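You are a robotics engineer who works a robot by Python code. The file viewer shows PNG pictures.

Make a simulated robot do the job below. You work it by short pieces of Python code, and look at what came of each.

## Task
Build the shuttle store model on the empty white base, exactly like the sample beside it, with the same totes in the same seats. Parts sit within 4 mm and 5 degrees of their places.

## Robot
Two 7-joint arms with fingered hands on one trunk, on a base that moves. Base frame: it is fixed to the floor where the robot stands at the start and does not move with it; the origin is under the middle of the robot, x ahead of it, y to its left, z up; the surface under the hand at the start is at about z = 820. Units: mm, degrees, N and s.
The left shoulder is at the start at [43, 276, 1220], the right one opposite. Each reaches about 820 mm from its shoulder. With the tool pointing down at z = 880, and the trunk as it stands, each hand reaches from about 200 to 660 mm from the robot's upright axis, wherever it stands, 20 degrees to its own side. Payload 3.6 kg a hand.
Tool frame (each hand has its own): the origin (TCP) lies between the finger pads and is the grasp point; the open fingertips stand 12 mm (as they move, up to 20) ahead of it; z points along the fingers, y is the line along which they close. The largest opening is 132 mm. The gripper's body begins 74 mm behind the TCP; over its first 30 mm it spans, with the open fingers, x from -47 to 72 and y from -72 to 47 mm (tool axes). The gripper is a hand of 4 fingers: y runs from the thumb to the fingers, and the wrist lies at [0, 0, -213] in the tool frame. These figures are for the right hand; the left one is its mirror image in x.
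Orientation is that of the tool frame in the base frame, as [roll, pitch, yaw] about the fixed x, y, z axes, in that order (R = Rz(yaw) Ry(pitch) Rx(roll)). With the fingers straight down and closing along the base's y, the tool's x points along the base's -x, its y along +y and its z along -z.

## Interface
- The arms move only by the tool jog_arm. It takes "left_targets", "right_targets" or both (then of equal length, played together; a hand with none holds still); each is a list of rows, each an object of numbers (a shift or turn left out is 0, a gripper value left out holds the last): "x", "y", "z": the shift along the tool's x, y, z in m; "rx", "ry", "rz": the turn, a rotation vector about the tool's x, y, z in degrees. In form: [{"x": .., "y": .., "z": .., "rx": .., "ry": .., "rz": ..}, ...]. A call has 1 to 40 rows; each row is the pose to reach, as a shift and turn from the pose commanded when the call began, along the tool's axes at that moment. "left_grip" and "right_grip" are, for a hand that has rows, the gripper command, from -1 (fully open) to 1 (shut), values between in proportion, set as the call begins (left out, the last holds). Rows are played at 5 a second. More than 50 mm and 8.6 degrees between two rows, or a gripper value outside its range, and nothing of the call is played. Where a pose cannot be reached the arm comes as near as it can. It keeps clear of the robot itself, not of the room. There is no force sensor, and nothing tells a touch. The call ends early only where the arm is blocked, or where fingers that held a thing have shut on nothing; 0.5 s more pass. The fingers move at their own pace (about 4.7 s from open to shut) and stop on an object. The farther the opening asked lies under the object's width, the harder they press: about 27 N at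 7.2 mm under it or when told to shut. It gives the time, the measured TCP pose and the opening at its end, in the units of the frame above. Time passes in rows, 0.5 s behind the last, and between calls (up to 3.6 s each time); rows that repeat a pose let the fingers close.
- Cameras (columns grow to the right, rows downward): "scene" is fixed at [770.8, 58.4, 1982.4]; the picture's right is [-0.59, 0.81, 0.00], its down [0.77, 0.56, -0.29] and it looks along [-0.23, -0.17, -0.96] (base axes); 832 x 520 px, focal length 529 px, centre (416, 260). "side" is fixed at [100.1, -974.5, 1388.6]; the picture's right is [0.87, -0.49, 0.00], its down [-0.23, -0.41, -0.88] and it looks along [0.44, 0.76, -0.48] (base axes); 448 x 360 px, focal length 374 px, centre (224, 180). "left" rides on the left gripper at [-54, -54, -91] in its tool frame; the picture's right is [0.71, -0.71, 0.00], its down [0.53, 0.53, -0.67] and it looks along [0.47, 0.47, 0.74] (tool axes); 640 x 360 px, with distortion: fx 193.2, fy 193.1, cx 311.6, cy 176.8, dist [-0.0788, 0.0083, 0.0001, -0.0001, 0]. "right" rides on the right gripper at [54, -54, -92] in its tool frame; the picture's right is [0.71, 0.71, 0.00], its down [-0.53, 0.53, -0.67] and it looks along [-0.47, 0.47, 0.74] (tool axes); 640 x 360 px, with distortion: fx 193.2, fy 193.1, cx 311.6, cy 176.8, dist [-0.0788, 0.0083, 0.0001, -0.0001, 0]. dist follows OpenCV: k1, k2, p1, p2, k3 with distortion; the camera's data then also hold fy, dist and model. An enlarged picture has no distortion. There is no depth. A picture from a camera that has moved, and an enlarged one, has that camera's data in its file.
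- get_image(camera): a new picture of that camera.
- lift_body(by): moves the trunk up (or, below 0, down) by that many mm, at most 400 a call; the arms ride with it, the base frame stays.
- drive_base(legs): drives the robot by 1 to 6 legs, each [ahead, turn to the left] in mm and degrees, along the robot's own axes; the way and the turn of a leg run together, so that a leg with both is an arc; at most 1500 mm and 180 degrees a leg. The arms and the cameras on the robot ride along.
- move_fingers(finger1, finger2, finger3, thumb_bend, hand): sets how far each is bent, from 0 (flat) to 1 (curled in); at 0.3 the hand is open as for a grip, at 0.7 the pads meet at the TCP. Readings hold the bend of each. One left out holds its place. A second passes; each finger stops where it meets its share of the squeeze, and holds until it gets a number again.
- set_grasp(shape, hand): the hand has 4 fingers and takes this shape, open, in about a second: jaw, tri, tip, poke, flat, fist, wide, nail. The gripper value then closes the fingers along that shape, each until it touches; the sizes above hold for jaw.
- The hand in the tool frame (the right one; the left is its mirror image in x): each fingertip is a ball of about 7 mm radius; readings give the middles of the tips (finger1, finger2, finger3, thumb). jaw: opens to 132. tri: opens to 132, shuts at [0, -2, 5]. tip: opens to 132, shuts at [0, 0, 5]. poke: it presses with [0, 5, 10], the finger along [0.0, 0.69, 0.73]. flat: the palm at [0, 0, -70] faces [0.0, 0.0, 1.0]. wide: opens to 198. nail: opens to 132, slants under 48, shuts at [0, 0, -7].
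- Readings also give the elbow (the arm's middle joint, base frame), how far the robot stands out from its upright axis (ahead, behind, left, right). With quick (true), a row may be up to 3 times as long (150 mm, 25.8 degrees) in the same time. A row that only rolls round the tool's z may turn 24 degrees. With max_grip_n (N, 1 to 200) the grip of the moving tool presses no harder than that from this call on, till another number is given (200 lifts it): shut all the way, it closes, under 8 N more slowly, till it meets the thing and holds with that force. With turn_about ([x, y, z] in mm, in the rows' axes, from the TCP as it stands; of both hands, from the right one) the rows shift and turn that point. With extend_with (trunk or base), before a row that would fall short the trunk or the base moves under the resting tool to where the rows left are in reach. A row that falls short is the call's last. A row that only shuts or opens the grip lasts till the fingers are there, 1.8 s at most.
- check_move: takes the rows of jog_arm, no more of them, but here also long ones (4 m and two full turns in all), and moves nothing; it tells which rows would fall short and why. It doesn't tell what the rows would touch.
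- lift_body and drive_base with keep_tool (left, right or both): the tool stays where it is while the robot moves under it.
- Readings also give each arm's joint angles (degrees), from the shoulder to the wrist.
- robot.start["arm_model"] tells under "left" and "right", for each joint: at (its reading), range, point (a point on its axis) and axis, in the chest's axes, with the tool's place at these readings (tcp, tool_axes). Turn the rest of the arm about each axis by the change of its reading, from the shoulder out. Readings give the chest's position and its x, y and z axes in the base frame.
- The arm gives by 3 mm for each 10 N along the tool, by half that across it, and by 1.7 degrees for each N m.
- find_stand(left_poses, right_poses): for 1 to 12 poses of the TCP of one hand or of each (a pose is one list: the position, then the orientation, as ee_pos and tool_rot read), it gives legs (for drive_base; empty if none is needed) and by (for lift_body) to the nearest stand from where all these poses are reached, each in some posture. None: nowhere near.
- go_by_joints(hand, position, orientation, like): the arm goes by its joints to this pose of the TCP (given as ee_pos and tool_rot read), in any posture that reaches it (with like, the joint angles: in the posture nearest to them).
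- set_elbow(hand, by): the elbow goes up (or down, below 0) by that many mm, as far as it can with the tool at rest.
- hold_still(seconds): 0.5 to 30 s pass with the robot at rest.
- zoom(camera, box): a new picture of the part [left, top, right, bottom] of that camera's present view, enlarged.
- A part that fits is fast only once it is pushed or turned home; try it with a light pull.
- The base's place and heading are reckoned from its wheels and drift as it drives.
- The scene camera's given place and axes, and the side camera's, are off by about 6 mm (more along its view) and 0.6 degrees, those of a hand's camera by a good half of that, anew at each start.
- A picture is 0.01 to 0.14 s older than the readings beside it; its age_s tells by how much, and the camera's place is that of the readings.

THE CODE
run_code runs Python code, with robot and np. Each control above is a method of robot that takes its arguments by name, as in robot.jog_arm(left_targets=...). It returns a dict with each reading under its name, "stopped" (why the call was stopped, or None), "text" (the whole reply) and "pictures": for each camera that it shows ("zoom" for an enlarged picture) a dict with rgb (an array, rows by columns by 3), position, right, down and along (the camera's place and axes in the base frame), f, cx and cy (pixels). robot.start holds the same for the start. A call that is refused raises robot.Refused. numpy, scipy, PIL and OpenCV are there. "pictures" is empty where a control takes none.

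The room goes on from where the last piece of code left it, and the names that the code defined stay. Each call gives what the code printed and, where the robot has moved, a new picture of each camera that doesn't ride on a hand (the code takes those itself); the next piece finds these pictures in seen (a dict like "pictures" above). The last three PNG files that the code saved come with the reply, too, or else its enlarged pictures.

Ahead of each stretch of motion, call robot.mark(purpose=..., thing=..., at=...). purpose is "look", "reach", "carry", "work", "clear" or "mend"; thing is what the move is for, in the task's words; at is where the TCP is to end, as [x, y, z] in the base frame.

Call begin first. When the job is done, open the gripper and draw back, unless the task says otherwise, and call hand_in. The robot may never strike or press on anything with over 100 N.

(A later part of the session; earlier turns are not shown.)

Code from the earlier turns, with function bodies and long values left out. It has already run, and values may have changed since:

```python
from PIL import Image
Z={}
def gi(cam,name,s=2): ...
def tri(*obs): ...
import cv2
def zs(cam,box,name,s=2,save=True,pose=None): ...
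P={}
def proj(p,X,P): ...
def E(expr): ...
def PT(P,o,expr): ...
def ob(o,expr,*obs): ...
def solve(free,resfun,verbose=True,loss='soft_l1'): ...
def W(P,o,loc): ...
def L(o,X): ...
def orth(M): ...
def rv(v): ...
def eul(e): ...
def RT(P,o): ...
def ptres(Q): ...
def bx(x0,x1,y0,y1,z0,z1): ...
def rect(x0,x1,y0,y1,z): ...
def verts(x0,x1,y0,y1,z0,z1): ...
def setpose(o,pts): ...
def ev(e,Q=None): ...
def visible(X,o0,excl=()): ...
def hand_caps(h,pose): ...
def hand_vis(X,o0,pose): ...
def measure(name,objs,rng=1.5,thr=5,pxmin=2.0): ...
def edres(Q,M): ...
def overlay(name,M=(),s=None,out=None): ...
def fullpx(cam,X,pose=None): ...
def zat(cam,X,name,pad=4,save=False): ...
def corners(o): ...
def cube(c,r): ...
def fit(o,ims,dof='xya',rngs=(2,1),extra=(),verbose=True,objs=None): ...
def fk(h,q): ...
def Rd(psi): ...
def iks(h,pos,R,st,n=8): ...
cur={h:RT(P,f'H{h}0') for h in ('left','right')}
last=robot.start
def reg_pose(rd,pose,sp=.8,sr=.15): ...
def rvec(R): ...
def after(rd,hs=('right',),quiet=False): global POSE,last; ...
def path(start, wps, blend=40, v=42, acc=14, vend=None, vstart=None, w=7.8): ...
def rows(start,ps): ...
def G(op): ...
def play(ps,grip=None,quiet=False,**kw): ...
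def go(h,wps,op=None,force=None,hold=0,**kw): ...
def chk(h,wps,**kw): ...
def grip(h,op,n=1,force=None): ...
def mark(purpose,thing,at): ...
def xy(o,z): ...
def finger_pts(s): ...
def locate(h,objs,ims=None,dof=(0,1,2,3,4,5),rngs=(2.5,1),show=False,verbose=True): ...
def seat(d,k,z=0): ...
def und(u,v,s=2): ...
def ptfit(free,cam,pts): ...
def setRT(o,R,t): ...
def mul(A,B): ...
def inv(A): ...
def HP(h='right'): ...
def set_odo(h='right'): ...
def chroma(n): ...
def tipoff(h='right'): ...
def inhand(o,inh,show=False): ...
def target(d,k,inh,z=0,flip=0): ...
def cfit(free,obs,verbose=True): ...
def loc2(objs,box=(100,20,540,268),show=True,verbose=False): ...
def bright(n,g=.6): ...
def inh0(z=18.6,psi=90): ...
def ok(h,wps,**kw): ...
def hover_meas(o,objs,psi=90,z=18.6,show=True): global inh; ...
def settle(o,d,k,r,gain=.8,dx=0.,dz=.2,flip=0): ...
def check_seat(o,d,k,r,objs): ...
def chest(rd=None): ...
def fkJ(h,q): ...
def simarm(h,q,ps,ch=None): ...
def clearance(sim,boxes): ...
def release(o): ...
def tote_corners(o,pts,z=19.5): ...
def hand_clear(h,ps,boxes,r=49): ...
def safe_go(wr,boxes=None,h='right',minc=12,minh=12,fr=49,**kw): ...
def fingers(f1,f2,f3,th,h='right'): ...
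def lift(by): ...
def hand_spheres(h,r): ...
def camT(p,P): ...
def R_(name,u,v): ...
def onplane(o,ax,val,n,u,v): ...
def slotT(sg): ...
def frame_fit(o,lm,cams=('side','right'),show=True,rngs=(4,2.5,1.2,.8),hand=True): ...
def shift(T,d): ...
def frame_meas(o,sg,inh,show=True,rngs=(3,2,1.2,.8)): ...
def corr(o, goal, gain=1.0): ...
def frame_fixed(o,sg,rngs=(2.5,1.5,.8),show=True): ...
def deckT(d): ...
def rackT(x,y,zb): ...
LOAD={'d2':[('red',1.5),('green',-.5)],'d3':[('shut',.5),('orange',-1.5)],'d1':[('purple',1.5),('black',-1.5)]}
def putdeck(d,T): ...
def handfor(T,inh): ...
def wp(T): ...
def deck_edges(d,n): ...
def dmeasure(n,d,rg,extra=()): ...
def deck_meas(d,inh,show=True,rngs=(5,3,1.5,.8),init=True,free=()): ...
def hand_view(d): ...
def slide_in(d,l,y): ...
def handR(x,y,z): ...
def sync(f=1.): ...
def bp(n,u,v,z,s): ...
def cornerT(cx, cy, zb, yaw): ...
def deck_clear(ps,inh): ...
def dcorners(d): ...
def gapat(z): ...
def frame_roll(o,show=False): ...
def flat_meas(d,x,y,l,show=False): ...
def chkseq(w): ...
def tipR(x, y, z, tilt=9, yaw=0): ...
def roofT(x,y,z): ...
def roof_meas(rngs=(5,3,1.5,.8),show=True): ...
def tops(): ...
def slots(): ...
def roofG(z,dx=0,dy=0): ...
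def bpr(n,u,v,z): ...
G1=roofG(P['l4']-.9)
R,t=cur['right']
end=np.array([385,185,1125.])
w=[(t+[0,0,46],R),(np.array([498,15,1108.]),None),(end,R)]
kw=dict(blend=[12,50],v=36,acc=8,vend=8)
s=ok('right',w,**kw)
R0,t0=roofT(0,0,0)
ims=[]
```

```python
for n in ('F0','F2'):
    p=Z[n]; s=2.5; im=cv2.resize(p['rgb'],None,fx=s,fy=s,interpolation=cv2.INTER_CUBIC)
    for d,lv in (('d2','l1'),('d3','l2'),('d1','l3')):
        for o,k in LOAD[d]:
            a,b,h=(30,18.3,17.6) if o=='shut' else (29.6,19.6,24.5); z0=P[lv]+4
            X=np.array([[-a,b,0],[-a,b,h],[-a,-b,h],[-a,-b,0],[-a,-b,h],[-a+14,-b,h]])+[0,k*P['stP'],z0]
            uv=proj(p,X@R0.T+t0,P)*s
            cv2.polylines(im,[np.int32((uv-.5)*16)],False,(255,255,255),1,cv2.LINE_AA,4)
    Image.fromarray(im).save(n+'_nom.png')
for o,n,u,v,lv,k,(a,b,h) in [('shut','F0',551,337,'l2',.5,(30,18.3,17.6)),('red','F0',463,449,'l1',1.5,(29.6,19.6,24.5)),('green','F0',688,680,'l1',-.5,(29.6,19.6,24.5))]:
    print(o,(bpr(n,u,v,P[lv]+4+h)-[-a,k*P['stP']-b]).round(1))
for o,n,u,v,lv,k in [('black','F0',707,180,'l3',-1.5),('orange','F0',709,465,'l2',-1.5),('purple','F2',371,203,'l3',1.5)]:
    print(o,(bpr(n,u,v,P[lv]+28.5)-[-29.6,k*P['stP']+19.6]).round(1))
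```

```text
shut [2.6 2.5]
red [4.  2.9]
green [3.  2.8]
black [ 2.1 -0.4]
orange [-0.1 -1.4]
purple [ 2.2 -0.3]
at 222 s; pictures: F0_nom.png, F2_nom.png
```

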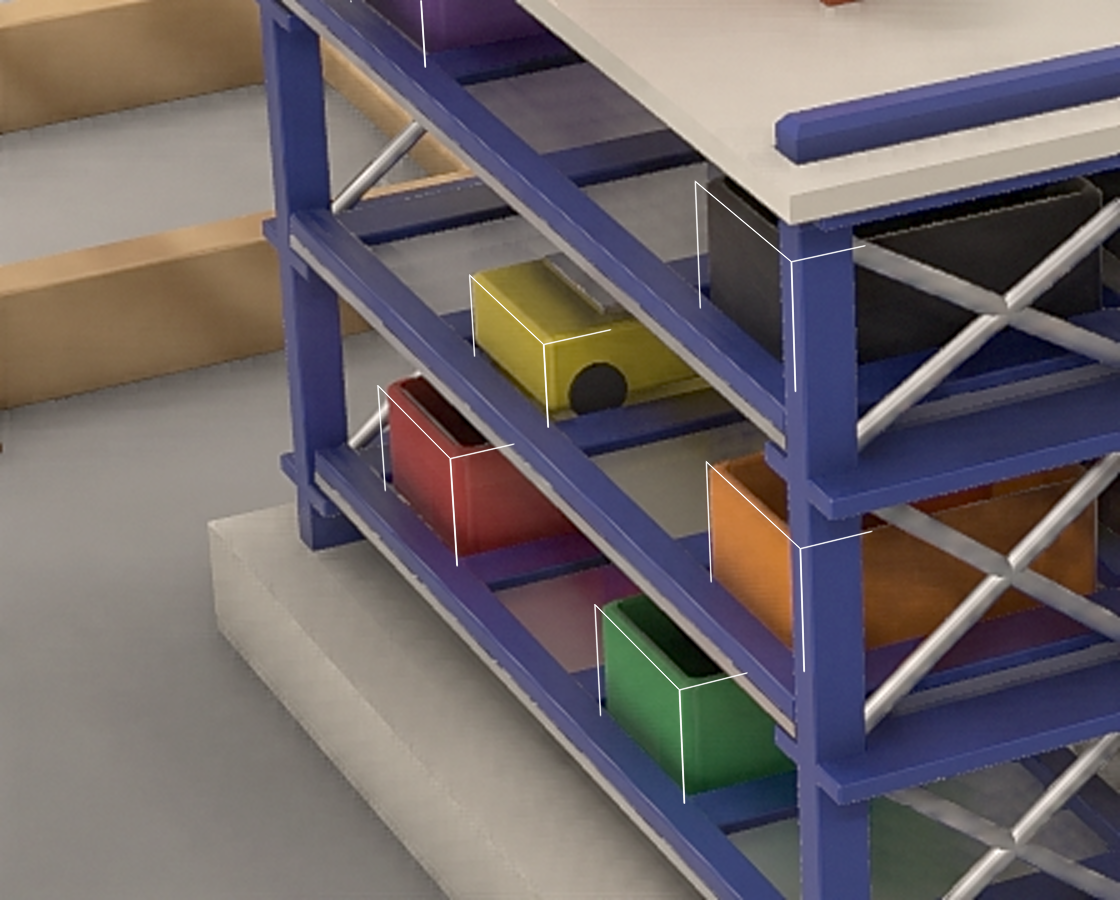

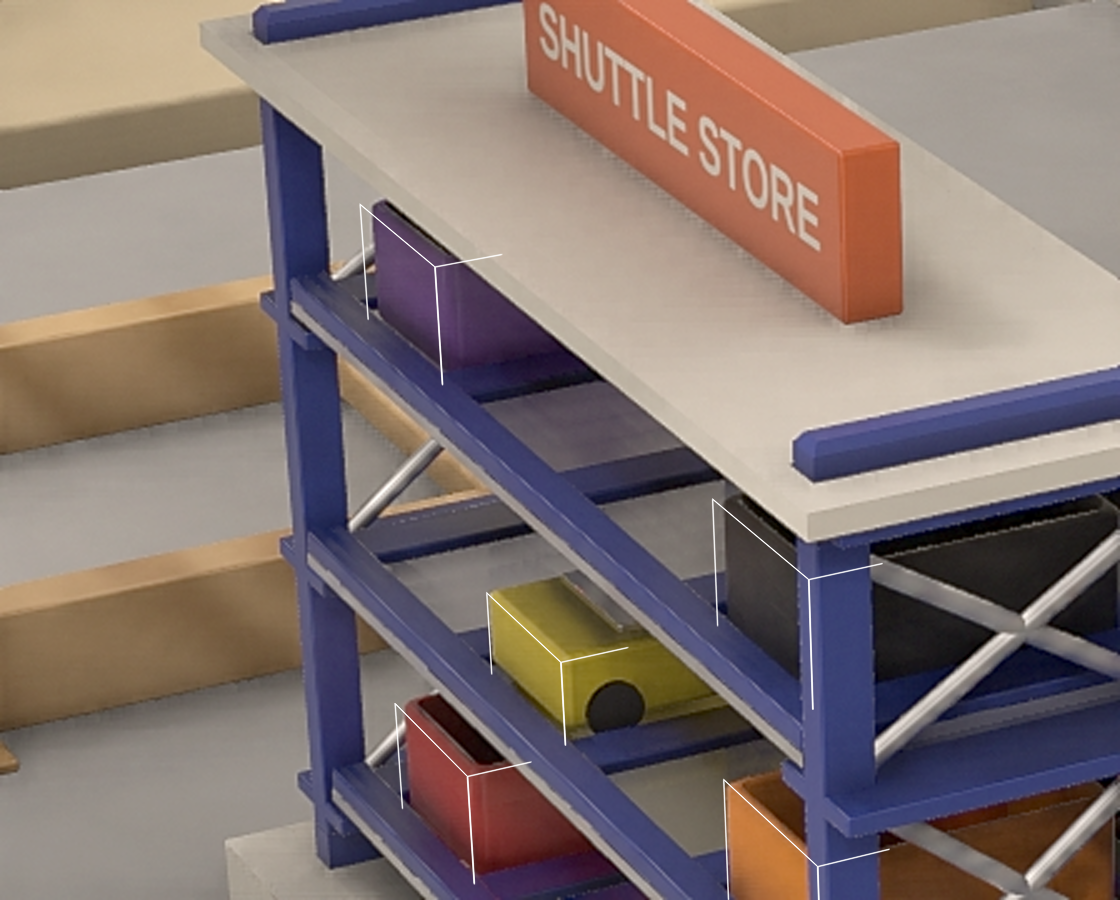

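```python
Rs,ts=RT(P,'smp')
for i,(yy,zz) in enumerate([(50,115),(-55,115)]):
    n=f'S{i}'; zat('side',cube(W(P,'smp',[-25,yy,zz]),[10,45,62]),n); p=Z[n]; p['rgb']=(255*(p['rgb']/255.)**.7).astype('uint8')
    s=2.5; im=cv2.resize(p['rgb'],None,fx=s,fy=s,interpolation=cv2.INTER_CUBIC)
    for d,lv in (('d2','l1'),('d3','l2'),('d1','l3')):
        for o,k in LOAD[d]:
            a,b,h=(30,18.3,17.6) if o=='shut' else (29.6,19.6,24.5); z0=P[lv]+4
            X=np.array([[-a,b,0],[-a,b,h],[-a,-b,h],[-a,-b,0],[-a,-b,h],[-a+14,-b,h]])+[0,k*P['stP'],z0]
            uv=proj(p,X@Rs.T+ts,P)*s
            cv2.polylines(im,[np.int32((uv-.5)*16)],False,(255,255,255),1,cv2.LINE_AA,4)
    Image.fromarray(im).save(n+'_nom.png'); print(n,'px per mm in x',np.linalg.norm(uv[-1]-uv[-2])/14)
X=np.array([[-30,64,70],[-16,64,70.]]); uv=proj(Z['F0'],X@R0.T+t0,P)*2.5; print('F0',np.linalg.norm(uv[1]-uv[0])/14)
```

```text
S0 px per mm in x 4.709656085759795
S1 px per mm in x 4.277372620684744
F0 4.668141975469477
at 222 s; pictures: S0_nom.png, S1_nom.png
```

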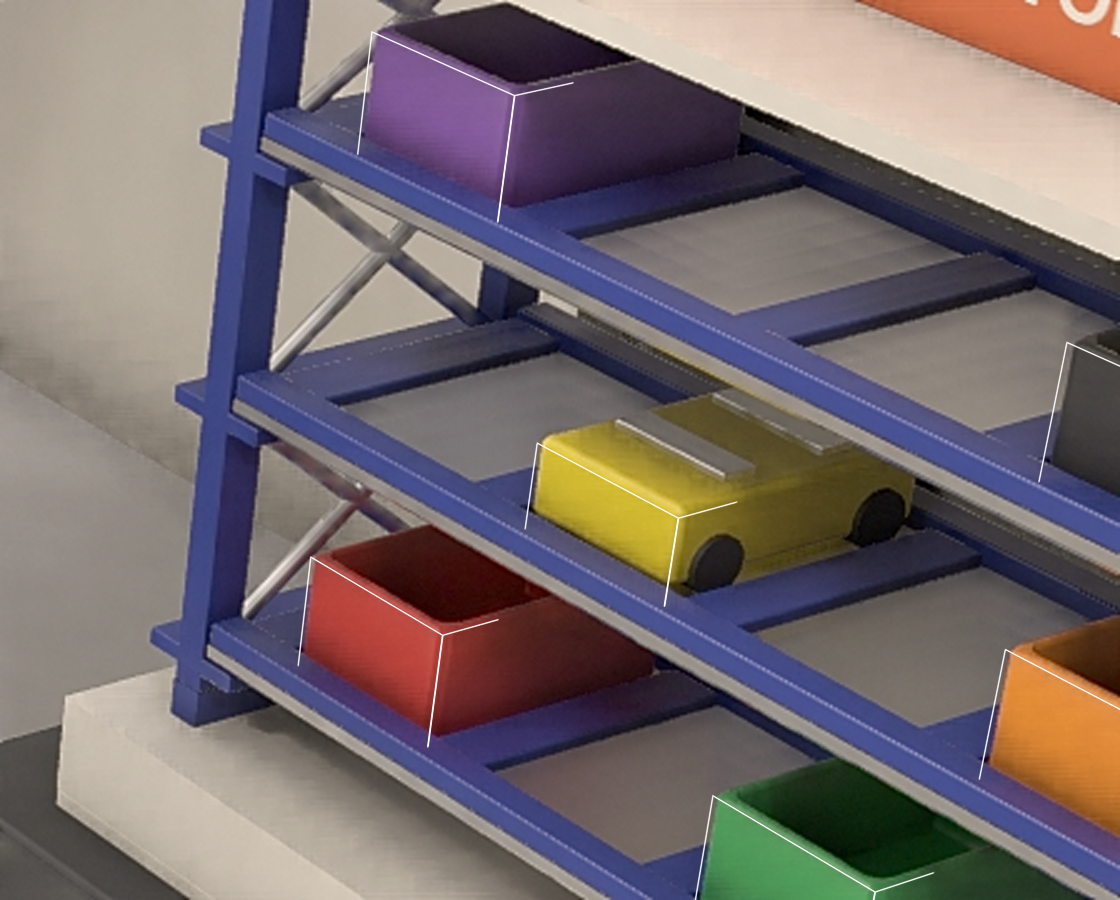

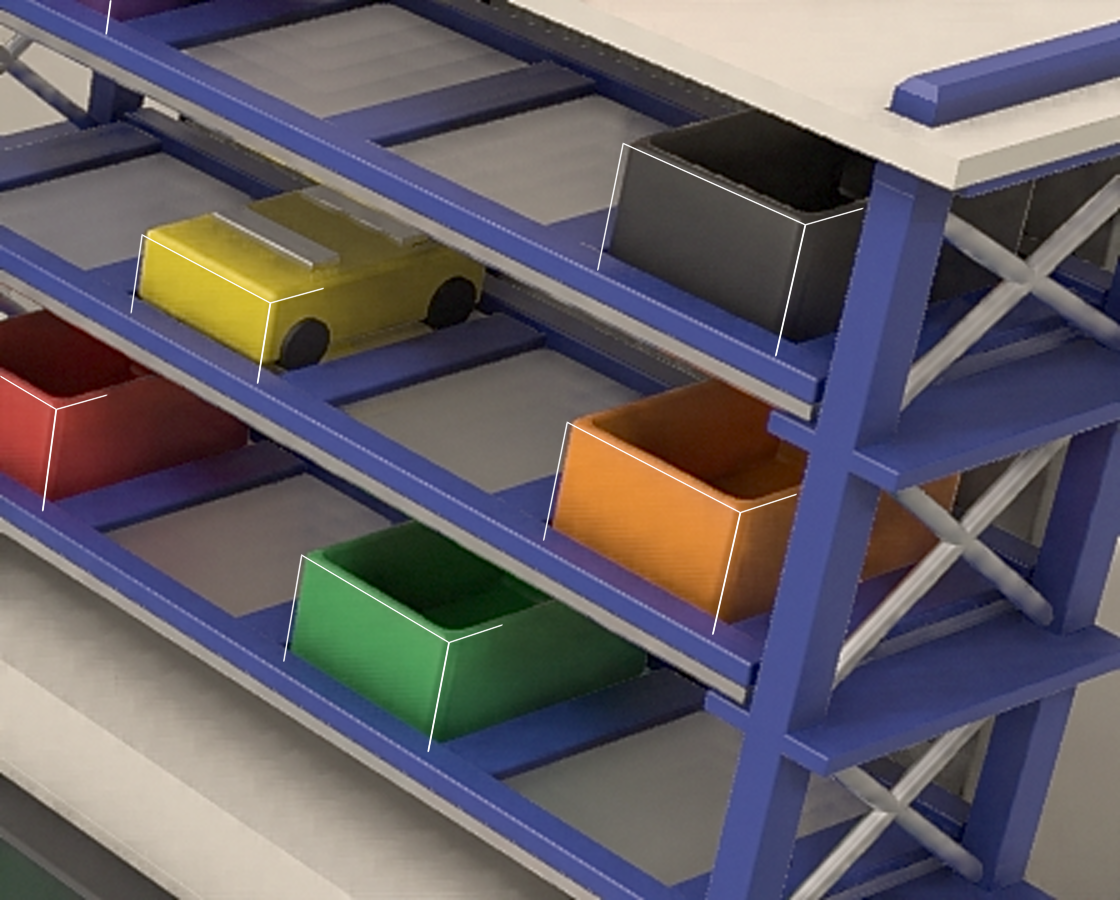

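Request:
hand_in()

```text
Handed in.
```

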